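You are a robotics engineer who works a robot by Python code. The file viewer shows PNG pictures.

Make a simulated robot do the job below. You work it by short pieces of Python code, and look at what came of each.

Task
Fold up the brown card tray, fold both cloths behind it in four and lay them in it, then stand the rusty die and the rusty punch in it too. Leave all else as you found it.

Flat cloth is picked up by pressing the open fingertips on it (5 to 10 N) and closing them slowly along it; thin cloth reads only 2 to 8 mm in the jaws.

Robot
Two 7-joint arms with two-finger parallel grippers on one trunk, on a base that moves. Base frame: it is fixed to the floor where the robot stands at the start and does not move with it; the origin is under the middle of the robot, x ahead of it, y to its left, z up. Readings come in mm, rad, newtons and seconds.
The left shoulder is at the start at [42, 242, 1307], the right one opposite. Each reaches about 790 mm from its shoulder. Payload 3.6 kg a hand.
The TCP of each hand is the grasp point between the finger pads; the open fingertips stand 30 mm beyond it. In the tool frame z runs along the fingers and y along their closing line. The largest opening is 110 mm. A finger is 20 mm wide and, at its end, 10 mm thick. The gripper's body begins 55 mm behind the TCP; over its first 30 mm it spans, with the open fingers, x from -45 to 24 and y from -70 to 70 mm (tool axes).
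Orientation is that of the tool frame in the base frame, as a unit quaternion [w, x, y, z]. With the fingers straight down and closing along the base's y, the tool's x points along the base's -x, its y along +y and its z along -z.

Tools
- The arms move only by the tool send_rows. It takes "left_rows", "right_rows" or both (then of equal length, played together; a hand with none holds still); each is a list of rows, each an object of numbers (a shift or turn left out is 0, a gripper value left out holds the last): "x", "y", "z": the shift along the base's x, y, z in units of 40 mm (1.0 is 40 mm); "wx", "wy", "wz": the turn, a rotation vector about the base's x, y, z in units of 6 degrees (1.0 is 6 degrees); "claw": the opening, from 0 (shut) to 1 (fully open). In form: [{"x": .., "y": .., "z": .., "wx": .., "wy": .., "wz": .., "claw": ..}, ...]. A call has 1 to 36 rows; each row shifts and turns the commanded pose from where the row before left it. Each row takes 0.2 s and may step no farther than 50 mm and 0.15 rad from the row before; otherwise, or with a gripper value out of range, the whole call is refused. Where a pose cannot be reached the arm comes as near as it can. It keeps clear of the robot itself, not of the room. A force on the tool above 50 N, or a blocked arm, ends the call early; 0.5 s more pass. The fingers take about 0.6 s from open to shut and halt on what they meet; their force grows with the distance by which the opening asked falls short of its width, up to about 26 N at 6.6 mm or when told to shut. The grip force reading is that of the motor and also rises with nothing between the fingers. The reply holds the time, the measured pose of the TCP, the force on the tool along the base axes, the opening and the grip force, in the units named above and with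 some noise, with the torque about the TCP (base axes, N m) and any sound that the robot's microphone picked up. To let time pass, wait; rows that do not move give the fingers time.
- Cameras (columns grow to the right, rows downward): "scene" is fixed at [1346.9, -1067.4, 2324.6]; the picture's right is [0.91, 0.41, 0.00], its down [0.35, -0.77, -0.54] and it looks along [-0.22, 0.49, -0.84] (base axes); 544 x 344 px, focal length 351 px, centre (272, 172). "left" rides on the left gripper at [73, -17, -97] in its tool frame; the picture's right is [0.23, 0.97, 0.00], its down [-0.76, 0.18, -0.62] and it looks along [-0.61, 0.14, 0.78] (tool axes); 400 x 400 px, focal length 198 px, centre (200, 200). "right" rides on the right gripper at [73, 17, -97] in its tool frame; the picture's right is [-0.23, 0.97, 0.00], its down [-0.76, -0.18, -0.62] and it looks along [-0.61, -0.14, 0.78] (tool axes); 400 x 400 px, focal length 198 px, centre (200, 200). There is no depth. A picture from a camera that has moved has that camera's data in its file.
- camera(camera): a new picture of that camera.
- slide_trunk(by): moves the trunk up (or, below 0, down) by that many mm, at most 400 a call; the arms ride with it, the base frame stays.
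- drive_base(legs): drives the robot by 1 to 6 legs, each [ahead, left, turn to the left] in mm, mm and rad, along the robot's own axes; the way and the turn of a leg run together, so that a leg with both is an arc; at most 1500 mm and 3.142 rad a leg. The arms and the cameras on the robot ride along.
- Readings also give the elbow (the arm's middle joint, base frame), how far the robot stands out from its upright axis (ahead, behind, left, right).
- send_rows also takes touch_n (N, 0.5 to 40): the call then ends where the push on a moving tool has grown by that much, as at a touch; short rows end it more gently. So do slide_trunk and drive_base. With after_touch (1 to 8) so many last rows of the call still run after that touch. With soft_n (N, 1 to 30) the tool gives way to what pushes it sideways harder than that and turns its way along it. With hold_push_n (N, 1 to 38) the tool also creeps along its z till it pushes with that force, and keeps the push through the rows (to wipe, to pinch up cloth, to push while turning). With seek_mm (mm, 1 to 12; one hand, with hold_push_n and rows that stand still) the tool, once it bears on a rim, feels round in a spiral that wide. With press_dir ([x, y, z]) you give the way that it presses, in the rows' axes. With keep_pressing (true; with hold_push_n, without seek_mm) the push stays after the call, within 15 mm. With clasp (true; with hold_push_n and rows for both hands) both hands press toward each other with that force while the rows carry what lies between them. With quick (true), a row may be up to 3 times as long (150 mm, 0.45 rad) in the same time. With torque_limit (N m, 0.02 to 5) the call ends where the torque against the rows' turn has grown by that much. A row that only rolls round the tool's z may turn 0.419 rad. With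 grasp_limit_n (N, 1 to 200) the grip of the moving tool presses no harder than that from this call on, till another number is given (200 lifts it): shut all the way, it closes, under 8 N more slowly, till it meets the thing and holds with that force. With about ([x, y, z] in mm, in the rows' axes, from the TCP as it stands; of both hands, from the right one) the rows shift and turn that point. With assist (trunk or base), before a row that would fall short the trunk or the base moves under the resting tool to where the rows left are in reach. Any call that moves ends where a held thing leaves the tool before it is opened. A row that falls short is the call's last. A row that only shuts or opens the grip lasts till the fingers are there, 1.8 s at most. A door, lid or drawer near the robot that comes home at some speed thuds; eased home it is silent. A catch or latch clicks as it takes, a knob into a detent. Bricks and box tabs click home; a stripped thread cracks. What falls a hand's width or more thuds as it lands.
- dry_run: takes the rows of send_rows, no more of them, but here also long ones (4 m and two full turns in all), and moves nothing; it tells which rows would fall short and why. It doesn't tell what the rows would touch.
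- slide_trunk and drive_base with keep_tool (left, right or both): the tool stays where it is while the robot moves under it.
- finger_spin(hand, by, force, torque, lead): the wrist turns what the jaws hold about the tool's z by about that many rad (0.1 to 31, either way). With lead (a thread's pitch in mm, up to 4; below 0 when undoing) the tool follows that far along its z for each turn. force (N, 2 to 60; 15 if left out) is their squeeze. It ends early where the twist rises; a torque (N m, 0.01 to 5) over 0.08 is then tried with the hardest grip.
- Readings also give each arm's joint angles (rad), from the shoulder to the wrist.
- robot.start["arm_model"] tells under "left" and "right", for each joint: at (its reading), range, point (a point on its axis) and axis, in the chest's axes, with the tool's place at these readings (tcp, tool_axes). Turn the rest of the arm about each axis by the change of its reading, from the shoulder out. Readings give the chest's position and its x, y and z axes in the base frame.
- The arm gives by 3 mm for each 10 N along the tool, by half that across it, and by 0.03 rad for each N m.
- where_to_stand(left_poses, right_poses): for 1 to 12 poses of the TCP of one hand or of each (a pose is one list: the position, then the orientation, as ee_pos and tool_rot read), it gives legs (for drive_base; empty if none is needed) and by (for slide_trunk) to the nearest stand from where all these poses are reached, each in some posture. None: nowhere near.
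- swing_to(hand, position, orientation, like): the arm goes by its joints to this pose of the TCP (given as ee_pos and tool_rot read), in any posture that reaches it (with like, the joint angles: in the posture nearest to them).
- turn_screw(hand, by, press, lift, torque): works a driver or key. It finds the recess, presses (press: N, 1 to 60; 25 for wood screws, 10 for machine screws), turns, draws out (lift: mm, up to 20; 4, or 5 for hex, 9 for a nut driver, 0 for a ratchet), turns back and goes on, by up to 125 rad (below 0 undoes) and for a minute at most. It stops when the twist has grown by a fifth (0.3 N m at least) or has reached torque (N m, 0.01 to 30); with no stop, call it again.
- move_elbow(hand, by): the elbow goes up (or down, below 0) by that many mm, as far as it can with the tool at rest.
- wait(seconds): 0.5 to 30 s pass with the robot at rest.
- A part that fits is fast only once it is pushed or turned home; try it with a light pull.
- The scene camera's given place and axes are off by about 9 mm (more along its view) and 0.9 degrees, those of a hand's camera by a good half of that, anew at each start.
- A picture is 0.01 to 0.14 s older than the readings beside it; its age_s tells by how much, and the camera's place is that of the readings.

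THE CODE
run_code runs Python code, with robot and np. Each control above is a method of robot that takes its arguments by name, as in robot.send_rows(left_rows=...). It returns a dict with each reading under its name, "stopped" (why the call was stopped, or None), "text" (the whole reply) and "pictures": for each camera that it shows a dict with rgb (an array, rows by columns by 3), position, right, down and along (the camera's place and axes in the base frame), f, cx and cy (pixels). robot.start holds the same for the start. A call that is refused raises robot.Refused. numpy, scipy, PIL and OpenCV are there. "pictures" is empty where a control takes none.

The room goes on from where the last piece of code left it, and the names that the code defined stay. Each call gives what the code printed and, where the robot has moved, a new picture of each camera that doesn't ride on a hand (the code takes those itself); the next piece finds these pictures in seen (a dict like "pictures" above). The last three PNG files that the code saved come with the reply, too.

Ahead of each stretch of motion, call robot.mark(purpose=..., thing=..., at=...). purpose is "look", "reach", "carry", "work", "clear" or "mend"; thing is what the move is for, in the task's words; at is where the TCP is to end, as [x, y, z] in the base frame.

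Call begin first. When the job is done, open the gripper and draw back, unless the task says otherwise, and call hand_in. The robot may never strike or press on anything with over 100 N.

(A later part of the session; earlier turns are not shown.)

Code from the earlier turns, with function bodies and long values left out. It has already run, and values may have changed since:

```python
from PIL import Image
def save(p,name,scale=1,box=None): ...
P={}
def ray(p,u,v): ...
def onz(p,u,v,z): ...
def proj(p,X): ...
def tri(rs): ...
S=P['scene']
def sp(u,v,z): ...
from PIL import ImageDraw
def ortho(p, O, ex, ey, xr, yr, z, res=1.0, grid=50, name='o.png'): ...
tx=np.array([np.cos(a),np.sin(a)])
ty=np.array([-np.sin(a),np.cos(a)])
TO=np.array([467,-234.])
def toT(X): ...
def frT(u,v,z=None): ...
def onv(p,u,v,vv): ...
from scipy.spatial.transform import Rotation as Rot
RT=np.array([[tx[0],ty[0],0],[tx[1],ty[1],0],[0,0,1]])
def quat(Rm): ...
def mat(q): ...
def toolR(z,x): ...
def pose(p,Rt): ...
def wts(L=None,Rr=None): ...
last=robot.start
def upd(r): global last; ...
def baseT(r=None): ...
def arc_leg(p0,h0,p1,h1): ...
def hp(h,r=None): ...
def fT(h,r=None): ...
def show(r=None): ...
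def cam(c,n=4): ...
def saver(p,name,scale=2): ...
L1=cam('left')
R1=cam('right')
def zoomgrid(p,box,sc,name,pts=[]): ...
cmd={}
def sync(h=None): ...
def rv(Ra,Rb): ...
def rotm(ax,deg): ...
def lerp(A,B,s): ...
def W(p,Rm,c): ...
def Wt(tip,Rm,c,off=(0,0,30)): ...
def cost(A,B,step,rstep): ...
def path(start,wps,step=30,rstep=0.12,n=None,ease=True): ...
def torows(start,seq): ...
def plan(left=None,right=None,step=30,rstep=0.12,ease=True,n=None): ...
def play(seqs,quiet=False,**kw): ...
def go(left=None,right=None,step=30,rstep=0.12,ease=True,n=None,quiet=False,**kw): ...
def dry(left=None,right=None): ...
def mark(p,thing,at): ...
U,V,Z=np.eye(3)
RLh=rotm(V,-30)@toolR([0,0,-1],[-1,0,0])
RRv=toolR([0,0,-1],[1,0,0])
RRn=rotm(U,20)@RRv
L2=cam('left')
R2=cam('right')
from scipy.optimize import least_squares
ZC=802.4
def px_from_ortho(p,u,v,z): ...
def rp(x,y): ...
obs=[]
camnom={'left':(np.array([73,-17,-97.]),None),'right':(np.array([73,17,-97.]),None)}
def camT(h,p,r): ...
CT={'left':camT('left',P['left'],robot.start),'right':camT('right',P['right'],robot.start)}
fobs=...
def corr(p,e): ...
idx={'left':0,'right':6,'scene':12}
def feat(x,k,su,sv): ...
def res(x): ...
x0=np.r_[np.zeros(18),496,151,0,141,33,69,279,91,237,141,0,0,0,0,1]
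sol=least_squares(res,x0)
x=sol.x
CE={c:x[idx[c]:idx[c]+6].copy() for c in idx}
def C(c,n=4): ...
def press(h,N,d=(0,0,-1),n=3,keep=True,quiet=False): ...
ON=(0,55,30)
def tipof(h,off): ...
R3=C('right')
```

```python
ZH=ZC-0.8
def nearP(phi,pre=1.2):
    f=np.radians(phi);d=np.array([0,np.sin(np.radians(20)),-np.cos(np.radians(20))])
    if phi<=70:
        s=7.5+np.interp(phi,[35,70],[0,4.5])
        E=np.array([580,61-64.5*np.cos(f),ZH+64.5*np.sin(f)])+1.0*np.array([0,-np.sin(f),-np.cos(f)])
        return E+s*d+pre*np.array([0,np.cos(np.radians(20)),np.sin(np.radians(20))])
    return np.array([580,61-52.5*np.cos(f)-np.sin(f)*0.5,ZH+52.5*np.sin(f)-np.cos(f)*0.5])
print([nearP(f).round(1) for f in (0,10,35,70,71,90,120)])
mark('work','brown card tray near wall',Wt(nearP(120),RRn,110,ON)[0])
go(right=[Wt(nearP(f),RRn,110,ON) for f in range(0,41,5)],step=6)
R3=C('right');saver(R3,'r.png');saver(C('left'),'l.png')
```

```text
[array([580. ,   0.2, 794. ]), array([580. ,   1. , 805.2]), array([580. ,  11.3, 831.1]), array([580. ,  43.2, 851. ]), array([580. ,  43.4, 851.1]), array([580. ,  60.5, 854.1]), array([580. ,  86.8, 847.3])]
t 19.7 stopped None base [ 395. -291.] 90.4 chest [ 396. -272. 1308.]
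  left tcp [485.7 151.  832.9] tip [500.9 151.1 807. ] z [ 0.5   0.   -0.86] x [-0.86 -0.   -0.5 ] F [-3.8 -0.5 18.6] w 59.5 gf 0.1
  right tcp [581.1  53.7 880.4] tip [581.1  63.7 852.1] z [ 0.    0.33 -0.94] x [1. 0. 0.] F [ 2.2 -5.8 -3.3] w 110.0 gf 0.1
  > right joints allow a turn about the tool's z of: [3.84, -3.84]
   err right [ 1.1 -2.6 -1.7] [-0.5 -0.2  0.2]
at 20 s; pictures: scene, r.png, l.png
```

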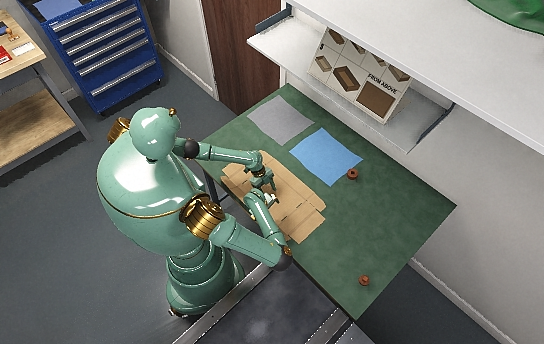

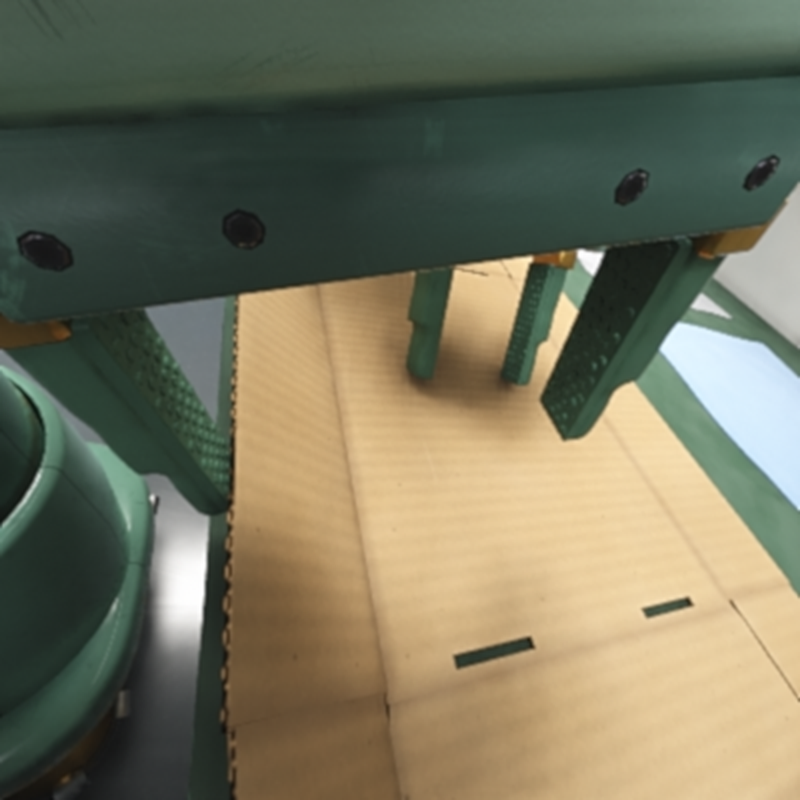

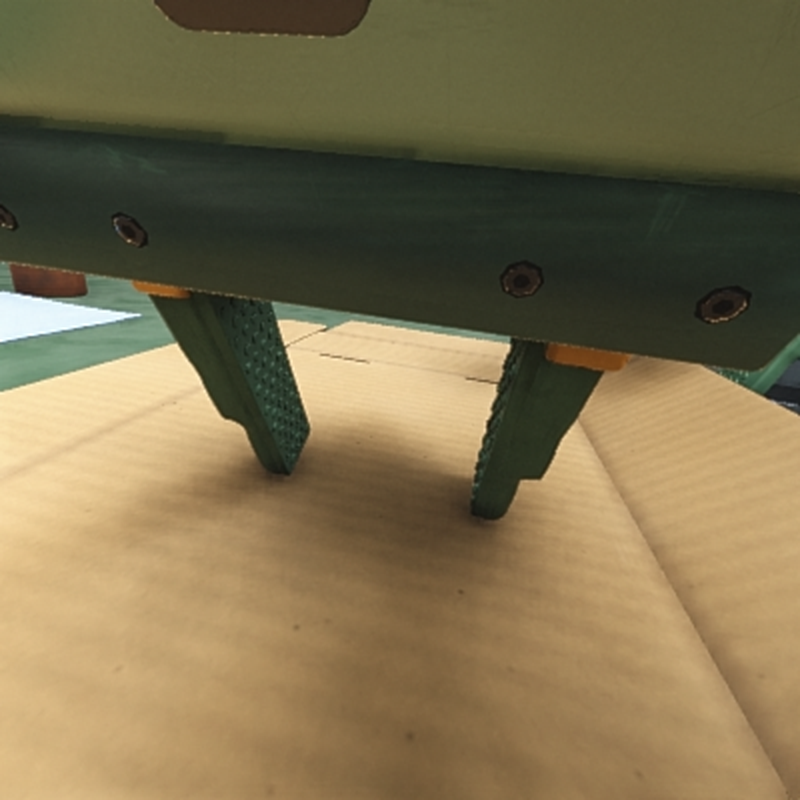

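```python
go(right=[Wt(nearP(f,0.5),RRn,110,ON) for f in range(45,121,5)],step=8)
R4=C('right');saver(R4,'r.png');print(tipof('right',ON))
go(right=[Wt(nearP(f),RRn,110,ON) for f in range(115,84,-5)],step=10)
R5=C('right');saver(R5,'r2.png');L5=C('left');saver(L5,'l.png');print(tipof('right',ON))
```

```text
t 22.4 stopped None base [ 395. -291.] 90.4 chest [ 395. -272. 1308.]
  left tcp [485.7 151.  832.9] tip [500.9 151.1 807. ] z [ 0.51  0.   -0.86] x [-0.86 -0.   -0.51] F [-3.9 -0.5 18.3] w 59.5 gf 0.1
  right tcp [579.9 126.7 895.4] tip [579.9 136.6 867.1] z [-0.    0.33 -0.94] x [ 1.  0. -0.] F [ 0.9 -4.   2.6] w 110.0 gf 0.0
  > right joints allow a turn about the tool's z of: [3.84, -3.665]
   err right [-0.1 -1.6  1.1] [-0.6  0.   0.2]
[580.05747415  84.72564512 848.86579778]
t 23.8 stopped None base [ 395. -291.] 90.4 chest [ 395. -272. 1308.]
  left tcp [485.7 151.  832.9] tip [500.9 151.1 807. ] z [ 0.51  0.   -0.86] x [-0.86 -0.   -0.51] F [-3.7 -1.2 18.4] w 59.5 gf 0.0
  right tcp [580.   96.6 901.3] tip [580.  106.9 873.1] z [-0.    0.34 -0.94] x [ 1.  0. -0.] F [-0.3 -1.6  0.7] w 110.0 gf 0.1
  > right joints allow a turn about the tool's z of: [3.665, -3.665]
   err right [ 0.  -0.7  0.4] [-0.1  0.1  0.1]
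[580.01207126  55.16131406 854.33546526]
at 24 s; pictures: scene, r.png, r2.png, l.png
```

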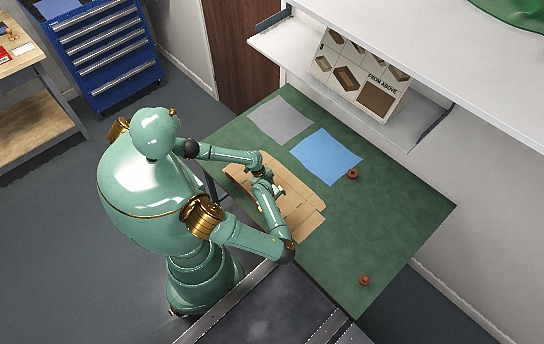

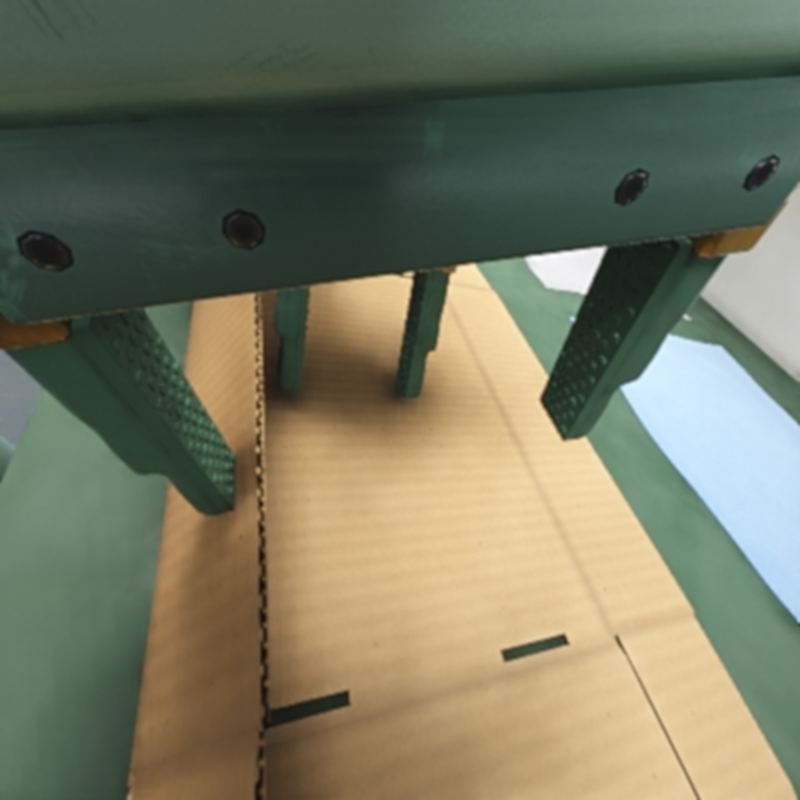

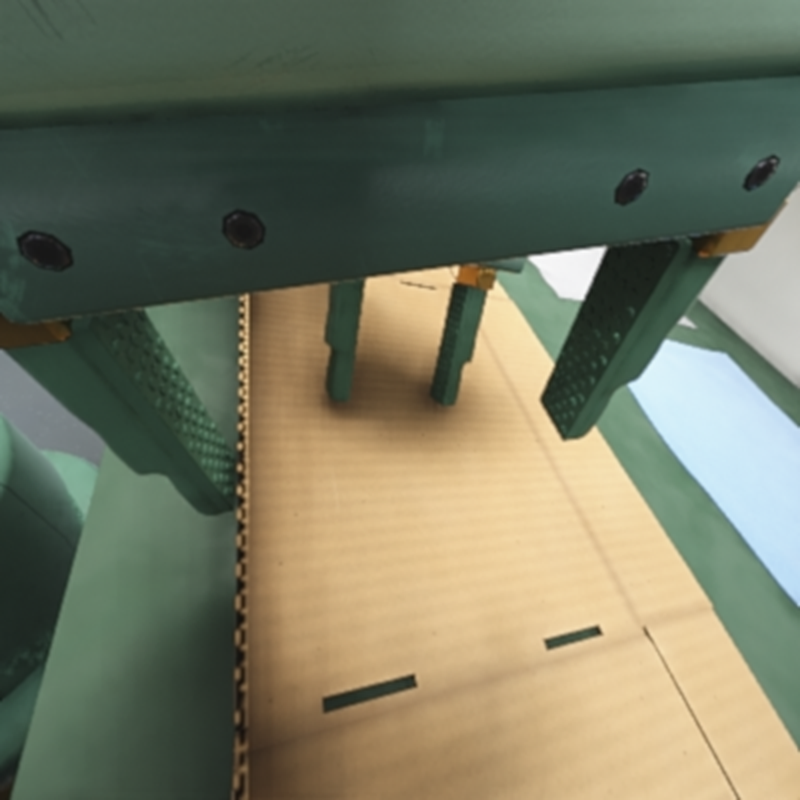

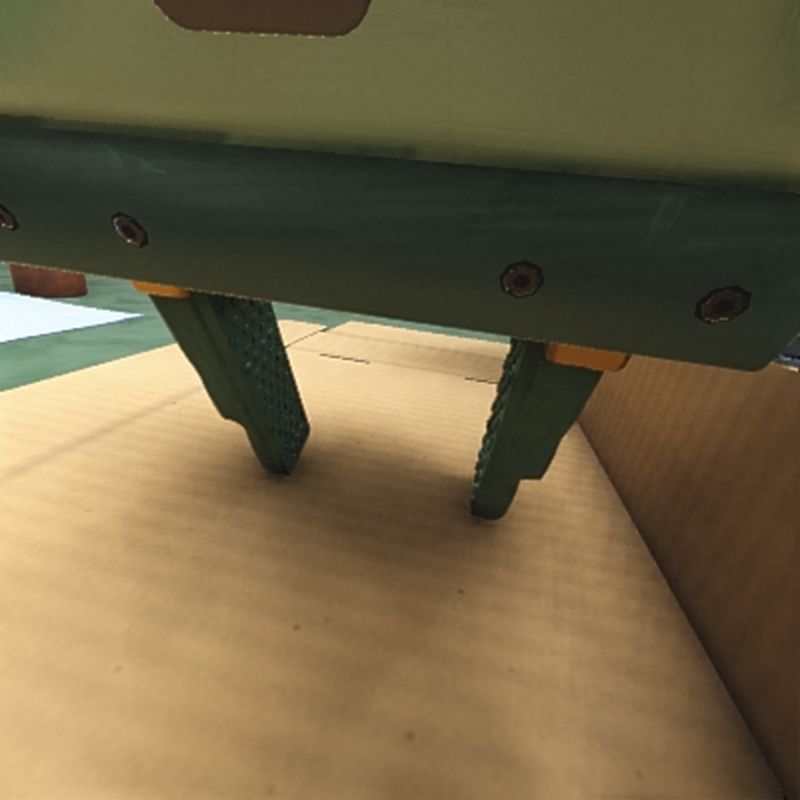

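```python
def claw(h,w,n=1,**kw):
    r=upd(robot.send_rows(**{h+'_rows':[dict(claw=float(w/110))]*n},**kw));c=cmd[h];cmd[h]=(c[0],c[1],float(w))
    if kw.get('hold_push_n'): sync(h)
    return r
DOWN=[0.,0.,-1.]
claw('left',28,3,hold_push_n=18,press_dir=DOWN,keep_pressing=True);show()
go(right=[Wt(nearP(f),RRn,110,ON) for f in range(90,146,5)],step=10)
R4=C('right');saver(R4,'r.png');print(tipof('right',ON))
go(right=[Wt(nearP(f),RRn,110,ON) for f in range(140,74,-5)],step=12)
R5=C('right');saver(R5,'r2.png');L5=C('left');saver(L5,'l.png');print(tipof('right',ON))
```

```text
t 24.8 stopped None base [ 395. -291.] 90.4 chest [ 396. -272. 1308.]
  left tcp [487.1 148.  832.9] tip [502.4 147.8 807.1] z [ 0.51 -0.01 -0.86] x [-0.86  0.   -0.51] F [-1.6 -6.9 19. ] w 29.8 gf 4.0
  right tcp [580.5  96.3 901. ] tip [580.4 106.5 872.8] z [-0.    0.34 -0.94] x [ 1.  0. -0.] F [ 0.1 -2.  -0.1] w 110.0 gf 0.0
  > left joints allow a turn about the tool's z of: [2.443, -3.142]
t 26.5 stopped None base [ 395. -291.] 90.4 chest [ 396. -273. 1309.]
  left tcp [487.1 148.  832.9] tip [502.3 147.9 807.1] z [ 0.51 -0.   -0.86] x [-0.86  0.   -0.51] F [-1.4 -5.2 17.4] w 29.6 gf 3.9
  right tcp [579.6 143.4 883.8] tip [579.6 153.4 855.5] z [-0.    0.33 -0.94] x [ 1.  0. -0.] F [ 1.4 -3.5 11.4] w 109.8 gf 0.0
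  > right joints allow a turn about the tool's z of: [3.84, -3.491]
   err right [-0.4 -1.7  4.7] [-0.5  0.1  0.2]
[579.72813778 101.56298172 837.18474188]
t 28.6 stopped None base [ 395. -291.] 90.4 chest [ 396. -272. 1308.]
  left tcp [487.2 148.1 832.9] tip [502.3 147.9 807. ] z [ 0.51 -0.01 -0.86] x [-0.86  0.   -0.51] F [-1.9 -7.4 19.1] w 29.4 gf 3.0
  right tcp [580.6  88.6 899.2] tip [580.6  98.9 871. ] z [-0.    0.34 -0.94] x [1. 0. 0.] F [0.6 0.1 0.2] w 110.0 gf 0.1
  > right joints allow a turn about the tool's z of: [3.665, -3.84]
   err right [0.6 0.3 0. ] [ 0.1 -0.   0.1]
[580.66256074  47.2912814  852.13960005]
at 29 s; pictures: scene, r.png, r2.png, l.png
```

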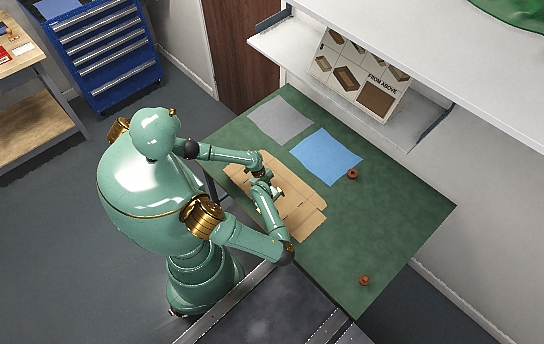

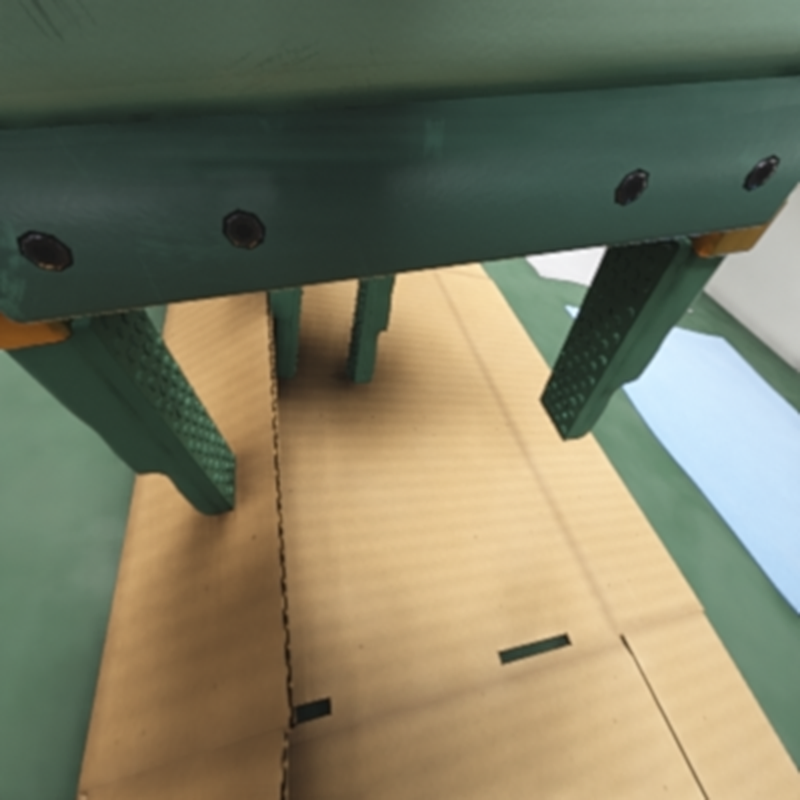

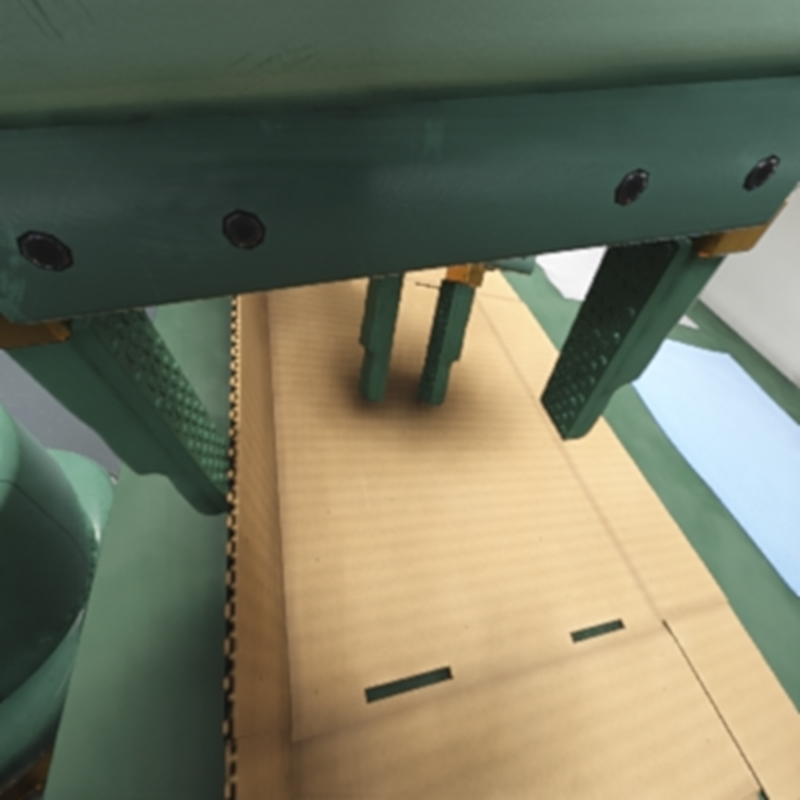

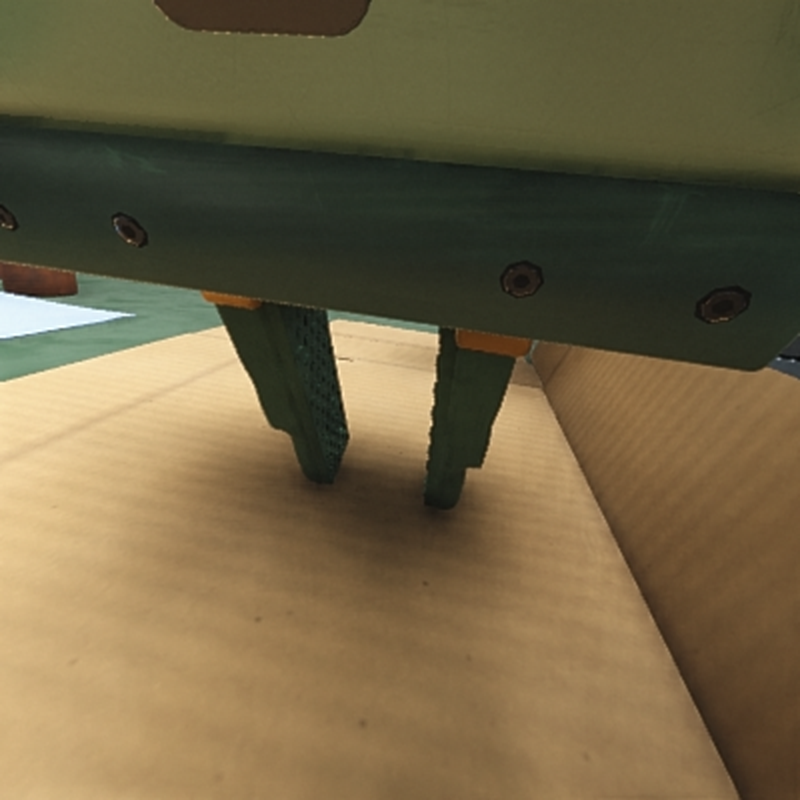

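```python
def overlay(p,polys,name,sc=2,rot=True,box=None):
    im=Image.fromarray(np.clip(p['rgb'],0,255).astype(np.uint8));im=im.resize((im.width*sc,im.height*sc),Image.BICUBIC)
    dr=ImageDraw.Draw(im,'RGBA')
    for pl,col in polys:
        pts=[]
        for A,B in zip(pl[:-1],pl[1:]):
            seg=[]
            for s in np.linspace(0,1,12):
                X=frT(*(np.array(A)*(1-s)+np.array(B)*s))
                if (X-p['position'])@p['along']>10: seg.append(tuple(proj(p,X)*sc))
            if len(seg)>1: dr.line(seg,fill=col,width=1)
    if box: im=im.crop([b*sc for b in box])
    if rot: im=im.rotate(180)
    im.save(name)
def wl(phi,u0=352,u1=645):
    f=np.radians(phi);return [(u0,61-64.5*np.cos(f),ZH+64.5*np.sin(f)),(u1,61-64.5*np.cos(f),ZH+64.5*np.sin(f))]
overlay(R5,[(wl(70),'red'),(wl(80),'blue'),([(352,61,ZC),(645,61,ZC)],'green'),([(352,254,ZC),(645,254,ZC)],'green')],'r.png')
overlay(R4,[(wl(130),'red'),(wl(140),'blue'),([(352,61,ZC),(645,61,ZC)],'green'),([(352,254,ZC),(645,254,ZC)],'green')],'r2.png')
r=upd(robot.wait(seconds=0.5));show()
```

```text
t 29.1 stopped None base [ 395. -291.] 90.4 chest [ 396. -272. 1308.]
  left tcp [487.2 148.1 832.9] tip [502.3 147.9 807. ] z [ 0.51 -0.01 -0.86] x [-0.86  0.   -0.51] F [-1.7 -7.1 18.7] w 29.4 gf 2.8
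  right tcp [580.3  88.1 899.4] tip [580.3  98.3 871.2] z [ 0.    0.34 -0.94] x [1. 0. 0.] F [ 0.5 -0.1 -0.1] w 110.0 gf 0.1
at 29 s; pictures: scene, r.png, r2.png
```

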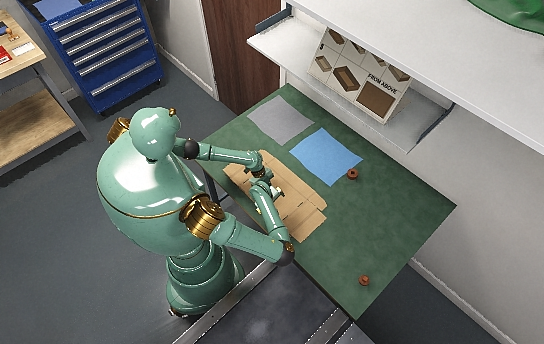

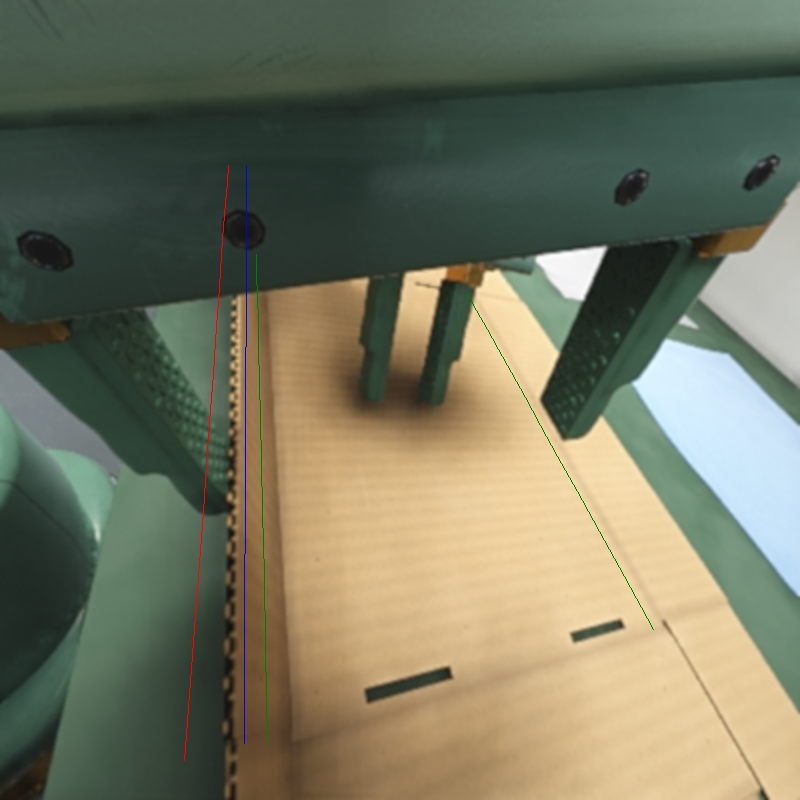

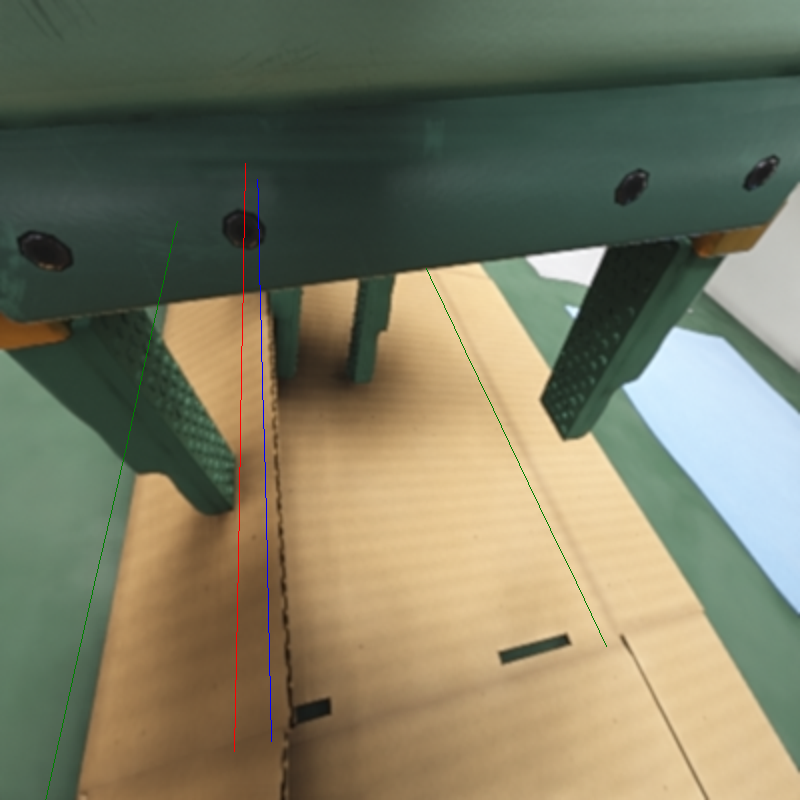

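```python
def oT(p,xr,yr,z=None,res=0.4,grid=25,name='o.png'): return ortho(p,TO,tx,ty,xr,yr,ZC if z is None else z,res,grid,name)
oT(R5,(330,700),(-20,350),name='r.png');oT(R4,(330,700),(-20,350),name='r2.png');oT(R3,(330,700),(-20,350),name='r3.png')
```

```text
at 29 s; pictures: r.png, r2.png, r3.png
```

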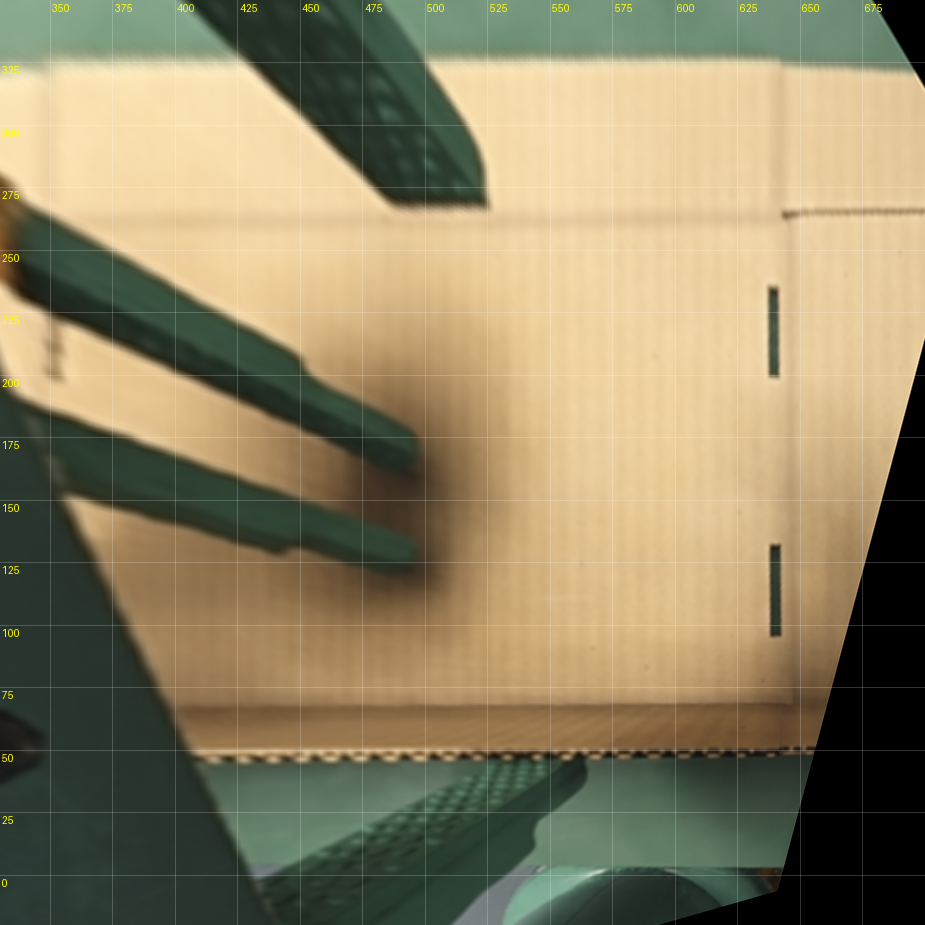

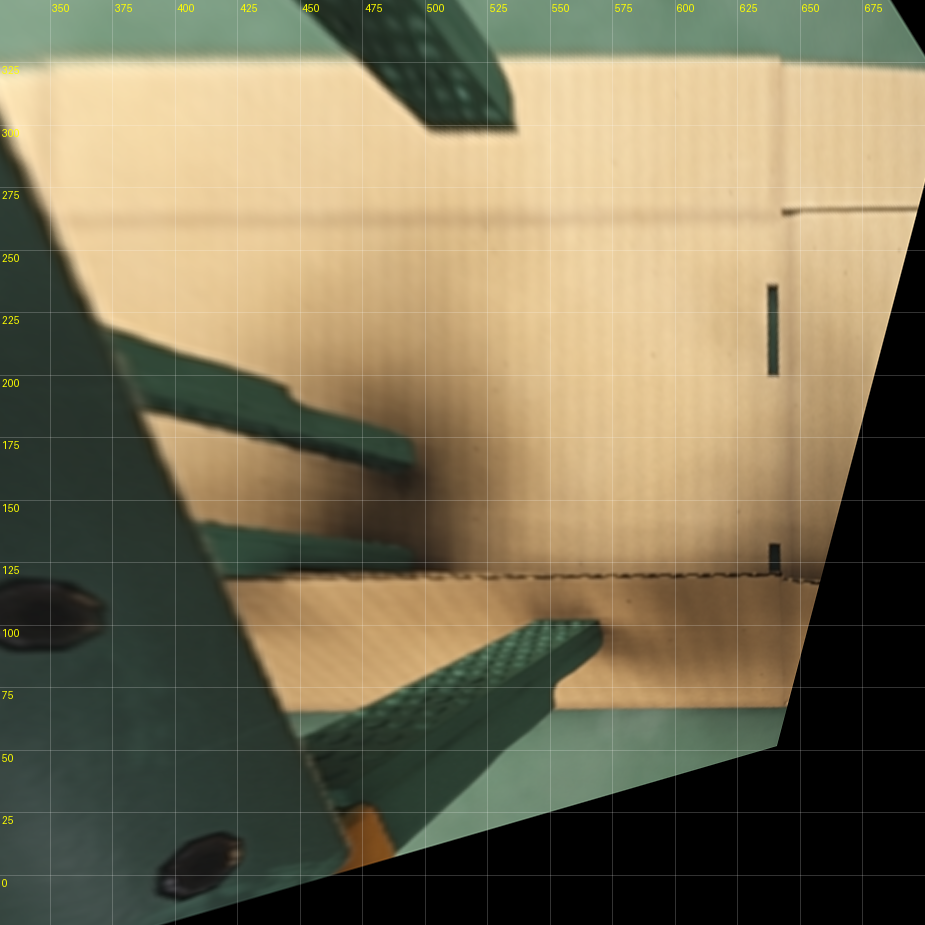

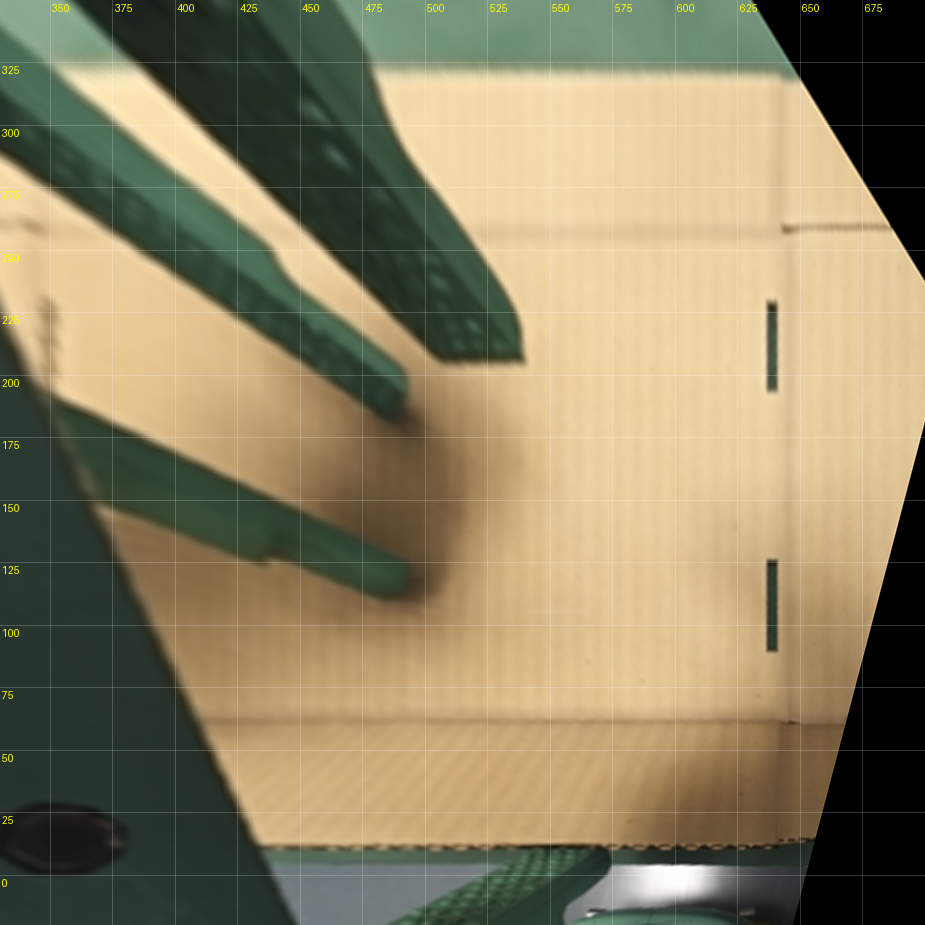

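```python
sync('left')
mark('reach','brown card tray',Wt((501,165,807),RLh,0)[0])
go(left=[Wt((501,148,813),RLh,28),Wt((501,165,813),RLh,0),Wt((501,165,808),RLh,0)],step=8,quiet=True)
press('left',25)
VN=68.3
def arcN(phi,r=53):
    f=np.radians(phi);return np.array([580,VN-r*np.cos(f)-np.sin(f)*0.5,ZH+r*np.sin(f)-np.cos(f)*0.5])
mark('work','brown card tray near wall',Wt(arcN(155),RRn,110,ON)[0])
go(right=[Wt(arcN(f),RRn,110,ON) for f in range(75,131,5)],step=12)
go(right=[Wt(arcN(f),RRn,110,ON) for f in range(135,166,5)],step=4,ease=False,touch_n=9)
P_=tipof('right',ON);print(P_,np.degrees(np.arctan2(P_[2]-ZH,VN-P_[1])))
R4=C('right');saver(R4,'r.png')
```

```text
t 31.3 stopped None base [ 395. -291.] 90.4 chest [ 395. -273. 1308.]
  left tcp [484.5 164.2 832.7] tip [499.6 164.2 806.8] z [ 0.5  -0.   -0.86] x [-0.86  0.   -0.5 ] F [ -5.2 -12.2  25.3] w 0.0 gf 21.1
  right tcp [579.8  87.5 899.4] tip [579.8  97.8 871.2] z [-0.    0.34 -0.94] x [1. 0. 0.] F [0.5 0.  0.2] w 110.0 gf 0.1
  > left joints allow a turn about the tool's z of: [2.269, -3.665]
t 33.1 stopped None base [ 395. -291.] 90.4 chest [ 395. -274. 1308.]
  left tcp [484.5 164.2 832.7] tip [499.6 164.2 806.8] z [ 0.5  -0.   -0.86] x [-0.86  0.   -0.5 ] F [ -4.5 -11.2  24.4] w 0.0 gf 20.3
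  right tcp [579.9 142.  891.7] tip [579.9 152.1 863.5] z [-0.    0.34 -0.94] x [ 1.  0. -0.] F [ 1.  -2.4  4.2] w 110.0 gf 0.0
  > right joints allow a turn about the tool's z of: [3.84, -3.491]
   err right [-0.1 -1.4  2.2] [-0.3  0.   0.2]
t 34.9 stopped stopped in row 6 (right hand): the force on the tool changed by as much as was asked; the commanded pose now lies on the row's line, as far along as the tool got base [ 395. -291.] 90.4 chest [ 395. -274. 1308.]
  left tcp [484.5 164.2 832.7] tip [499.6 164.2 806.8] z [ 0.5   0.   -0.86] x [-0.86  0.   -0.5 ] F [ -4.2 -10.9  23.8] w 0.0 gf 20.1
  right tcp [579.8 151.5 884.1] tip [579.7 161.1 855.7] z [-0.    0.32 -0.95] x [ 1.  0. -0.] F [ 0.7 -4.1  5. ] w 110.0 gf 0.1
  > right joints allow a turn about the tool's z of: [3.84, -3.491]
  > stopped in row 6 (right hand): the force on the tool changed by as much as was asked; the commanded pose now lies on the row's line, as far along as the tool got
   err right [-0.2 -9.3 21.3] [-1.2  0.   0.2]
[579.89734446 109.05316713 838.00388973] 138.22629988241744
at 35 s; pictures: scene, r.png
```

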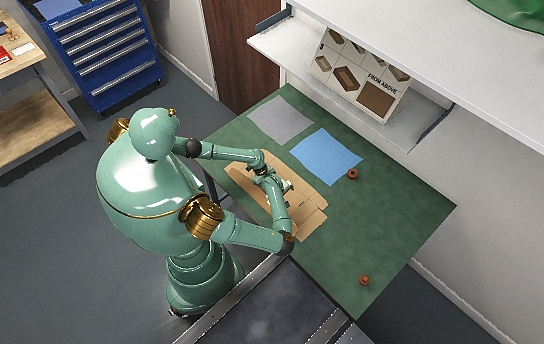

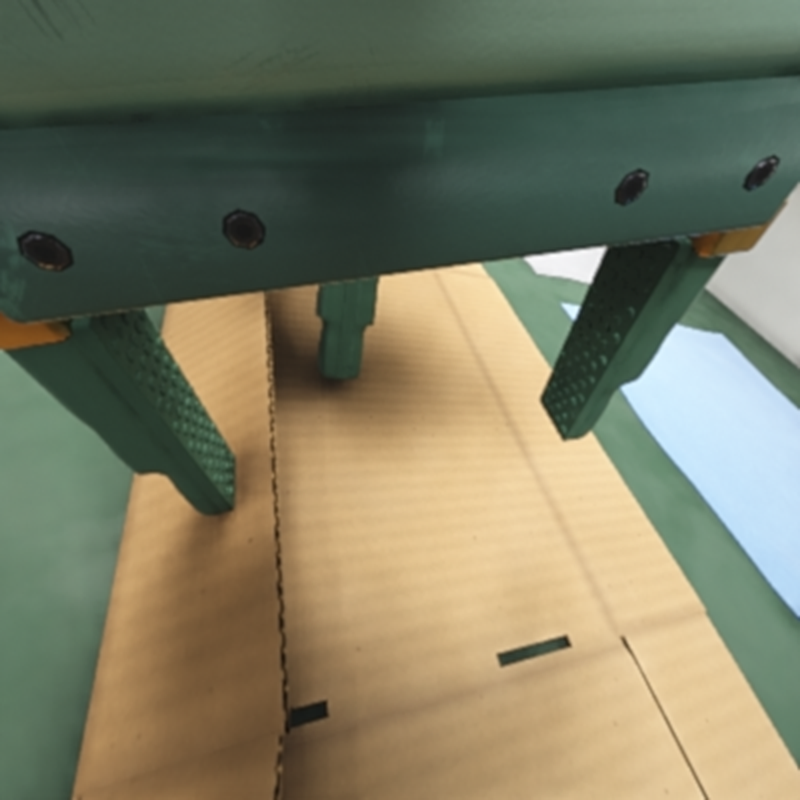

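```python
oT(R4,(330,700),(-20,380),name='r2.png')
VN=76
OF=(0,-55,30)
RRf=rotm(U,-2)@RRv
mark('reach','brown card tray far wall',Wt((550,345,815),RRf,110,OF)[0])
wp=[Wt(arcN(f,r),RRn,110,ON) for f,r in [(125,52),(110,53),(95,55),(80,58),(68,62),(66,72)]]
wp+=[Wt((578,70,885),rotm(U,15)@RRv,110,ON),Wt((570,290,860),RRf,110,OF),Wt((552,348,825),RRf,110,OF)]
dry(right=wp)
```

```text
right hand would fall short: row 9 (row 9: the arm is stretched; short by 10.0 mm and 0.0 rad; the last pose is in reach with the trunk moved by -100.0 mm; with assist the robot looks for a place from which the rows are in reach)
at 35 s; pictures: scene, r2.png
```

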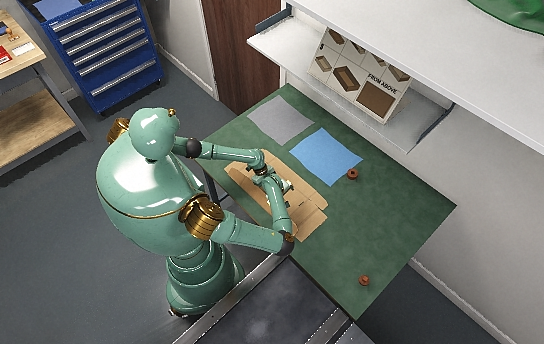

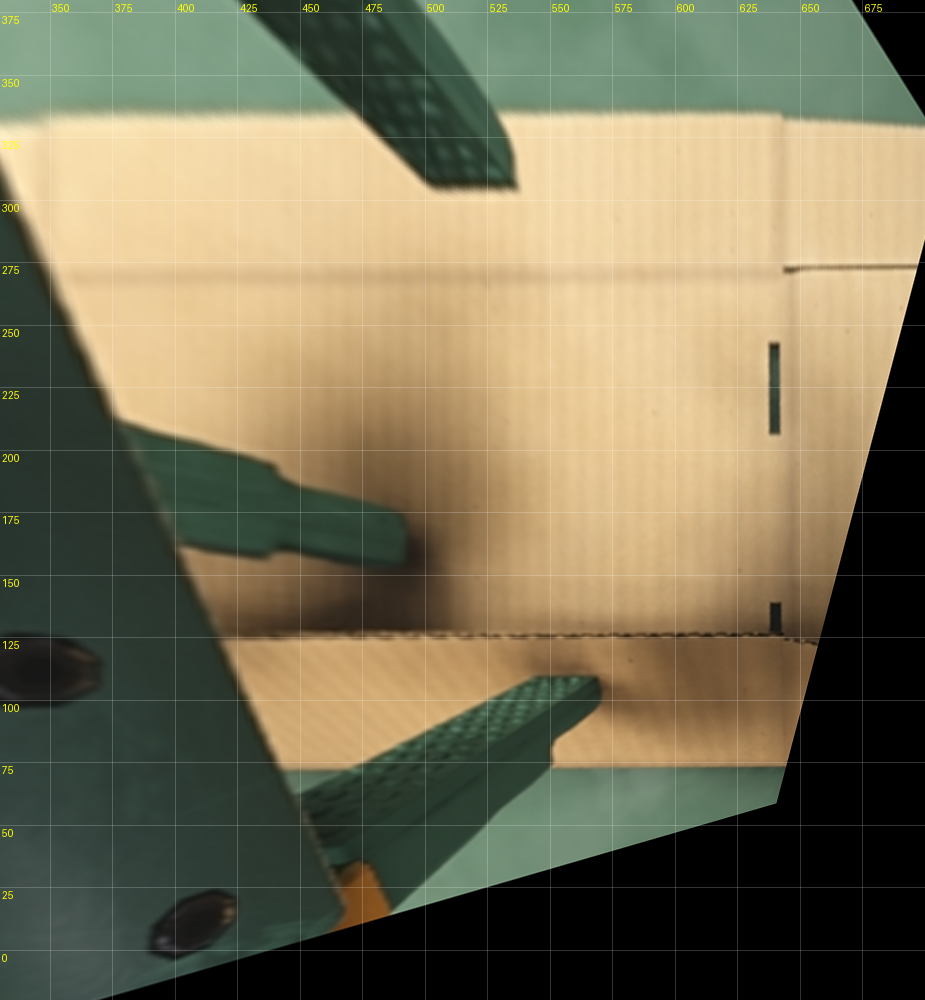

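```python
wp=[Wt(arcN(f,r),RRn,110,ON) for f,r in [(125,52),(110,53),(95,55),(80,58),(68,62),(66,72)]]
go(right=wp,step=14,quiet=True)
go(right=[Wt((578,60,890),rotm(U,15)@RRv,110,ON),Wt((552,330,935),RRf,110,OF)],step=35)
R6=C('right');saver(R6,'r.png')
r=upd(robot.slide_trunk(by=-100,keep_tool='left'));show();sync('right')
R7=C('right');saver(R7,'r2.png');oT(R7,(330,700),(150,420),name='r3.png')
```

```text
t 39.5 stopped None base [ 395. -291.] 90.4 chest [ 395. -273. 1309.]
  left tcp [484.6 164.3 832.7] tip [499.6 164.2 806.8] z [ 0.5  -0.   -0.86] x [-0.86  0.   -0.5 ] F [ -4.8 -12.5  24.8] w 0.0 gf 20.2
  right tcp [551.3 276.9 964.8] tip [551.4 276.6 934.8] z [ 0.   -0.01 -1.  ] x [1. 0. 0.] F [-0.  -0.2 -0.1] w 110.0 gf 0.0
  > right joints allow a turn about the tool's z of: [3.316, -2.618]
   err right [-0.7  0.8 -2.1] [ 1.3 -0.1  0.1]
t 41.7 stopped None base [ 395. -291.] 90.4 chest [ 395. -248. 1209.]
  left tcp [484.2 165.5 833. ] tip [499.3 165.6 807.1] z [ 0.5   0.01 -0.86] x [-0.86  0.   -0.5 ] F [-1.7 -6.3 22.4] w 0.0 gf 20.4
  right tcp [552.4 278.  863.8] tip [552.5 277.7 833.8] z [ 0.   -0.01 -1.  ] x [1. 0. 0.] F [-0.1  0.4 -0.2] w 110.0 gf 0.1
at 42 s; pictures: scene, r.png, r2.png, r3.png
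```

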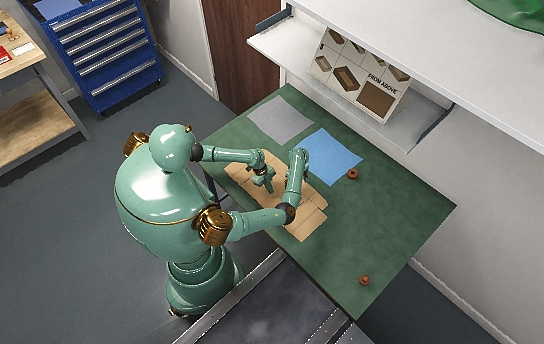

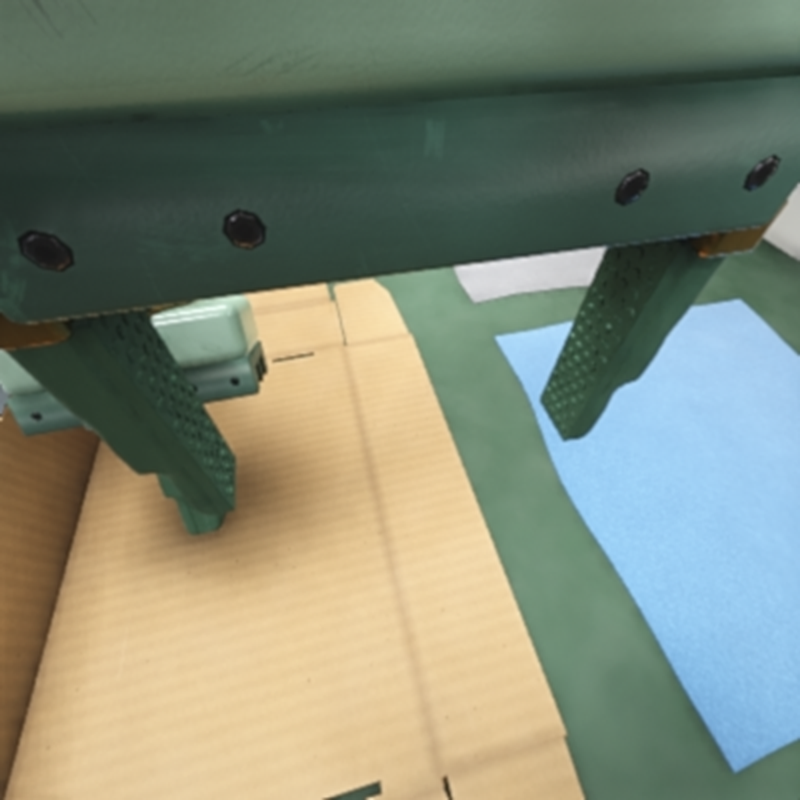

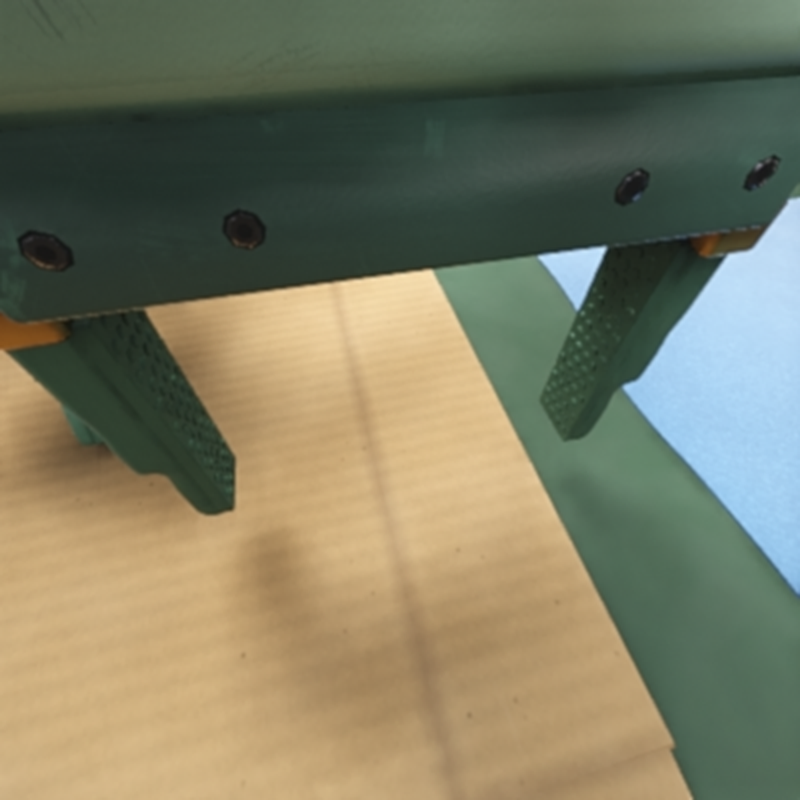

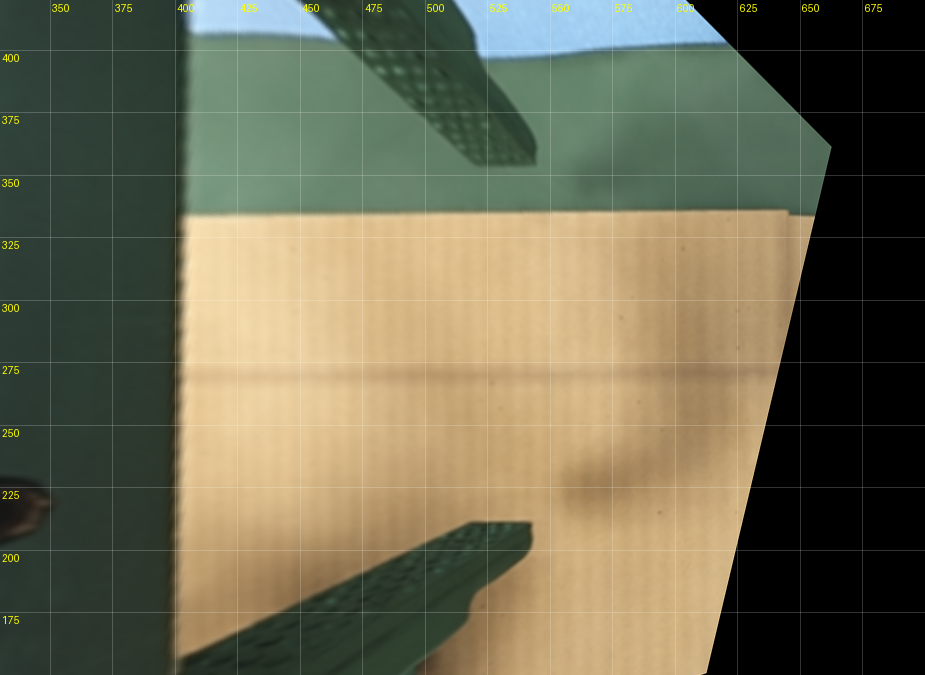

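```python
press('left',26,quiet=True)
RRf=rotm(U,-2.2)@RRv
mark('reach','brown card tray far wall',Wt((552,336,801),RRf,110,OF)[0])
go(right=[Wt((552,341,820),RRf,110,OF),Wt((552,341,807),RRf,110,OF)],step=15,quiet=True)
go(right=[Wt((552,341,796),RRf,110,OF)],step=1.5,ease=False,touch_n=2.5)
print(tipof('right',OF),tipof('right',ON))
R8=C('right');saver(R8,'r.png')
```

```text
t 44.9 stopped stopped in row 5 (right hand): the force on the tool changed by as much as was asked; the commanded pose now lies on the row's line, as far along as the tool got base [ 395. -291.] 90.4 chest [ 395. -248. 1209.]
  left tcp [484.2 165.5 833. ] tip [499.3 165.6 807.1] z [ 0.5   0.   -0.86] x [-0.86  0.   -0.5 ] F [-3.  -6.9 25.3] w 0.0 gf 20.7
  right tcp [552.3 286.5 835.3] tip [552.2 285.4 805.3] z [-0.   -0.04 -1.  ] x [ 1.   -0.01 -0.  ] F [0.  0.4 0.8] w 110.0 gf 0.1
  > right joints allow a turn about the tool's z of: [3.316, -2.618]
  > stopped in row 5 (right hand): the force on the tool changed by as much as was asked; the commanded pose now lies on the row's line, as far along as the tool got
   err right [ 0.3 -0.7  7.2] [ 0.1  0.2 -0.5]
[552.67586061 340.34590307 803.27179987] [551.67202182 230.42685774 807.37006548]
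at 45 s; pictures: scene, r.png
```

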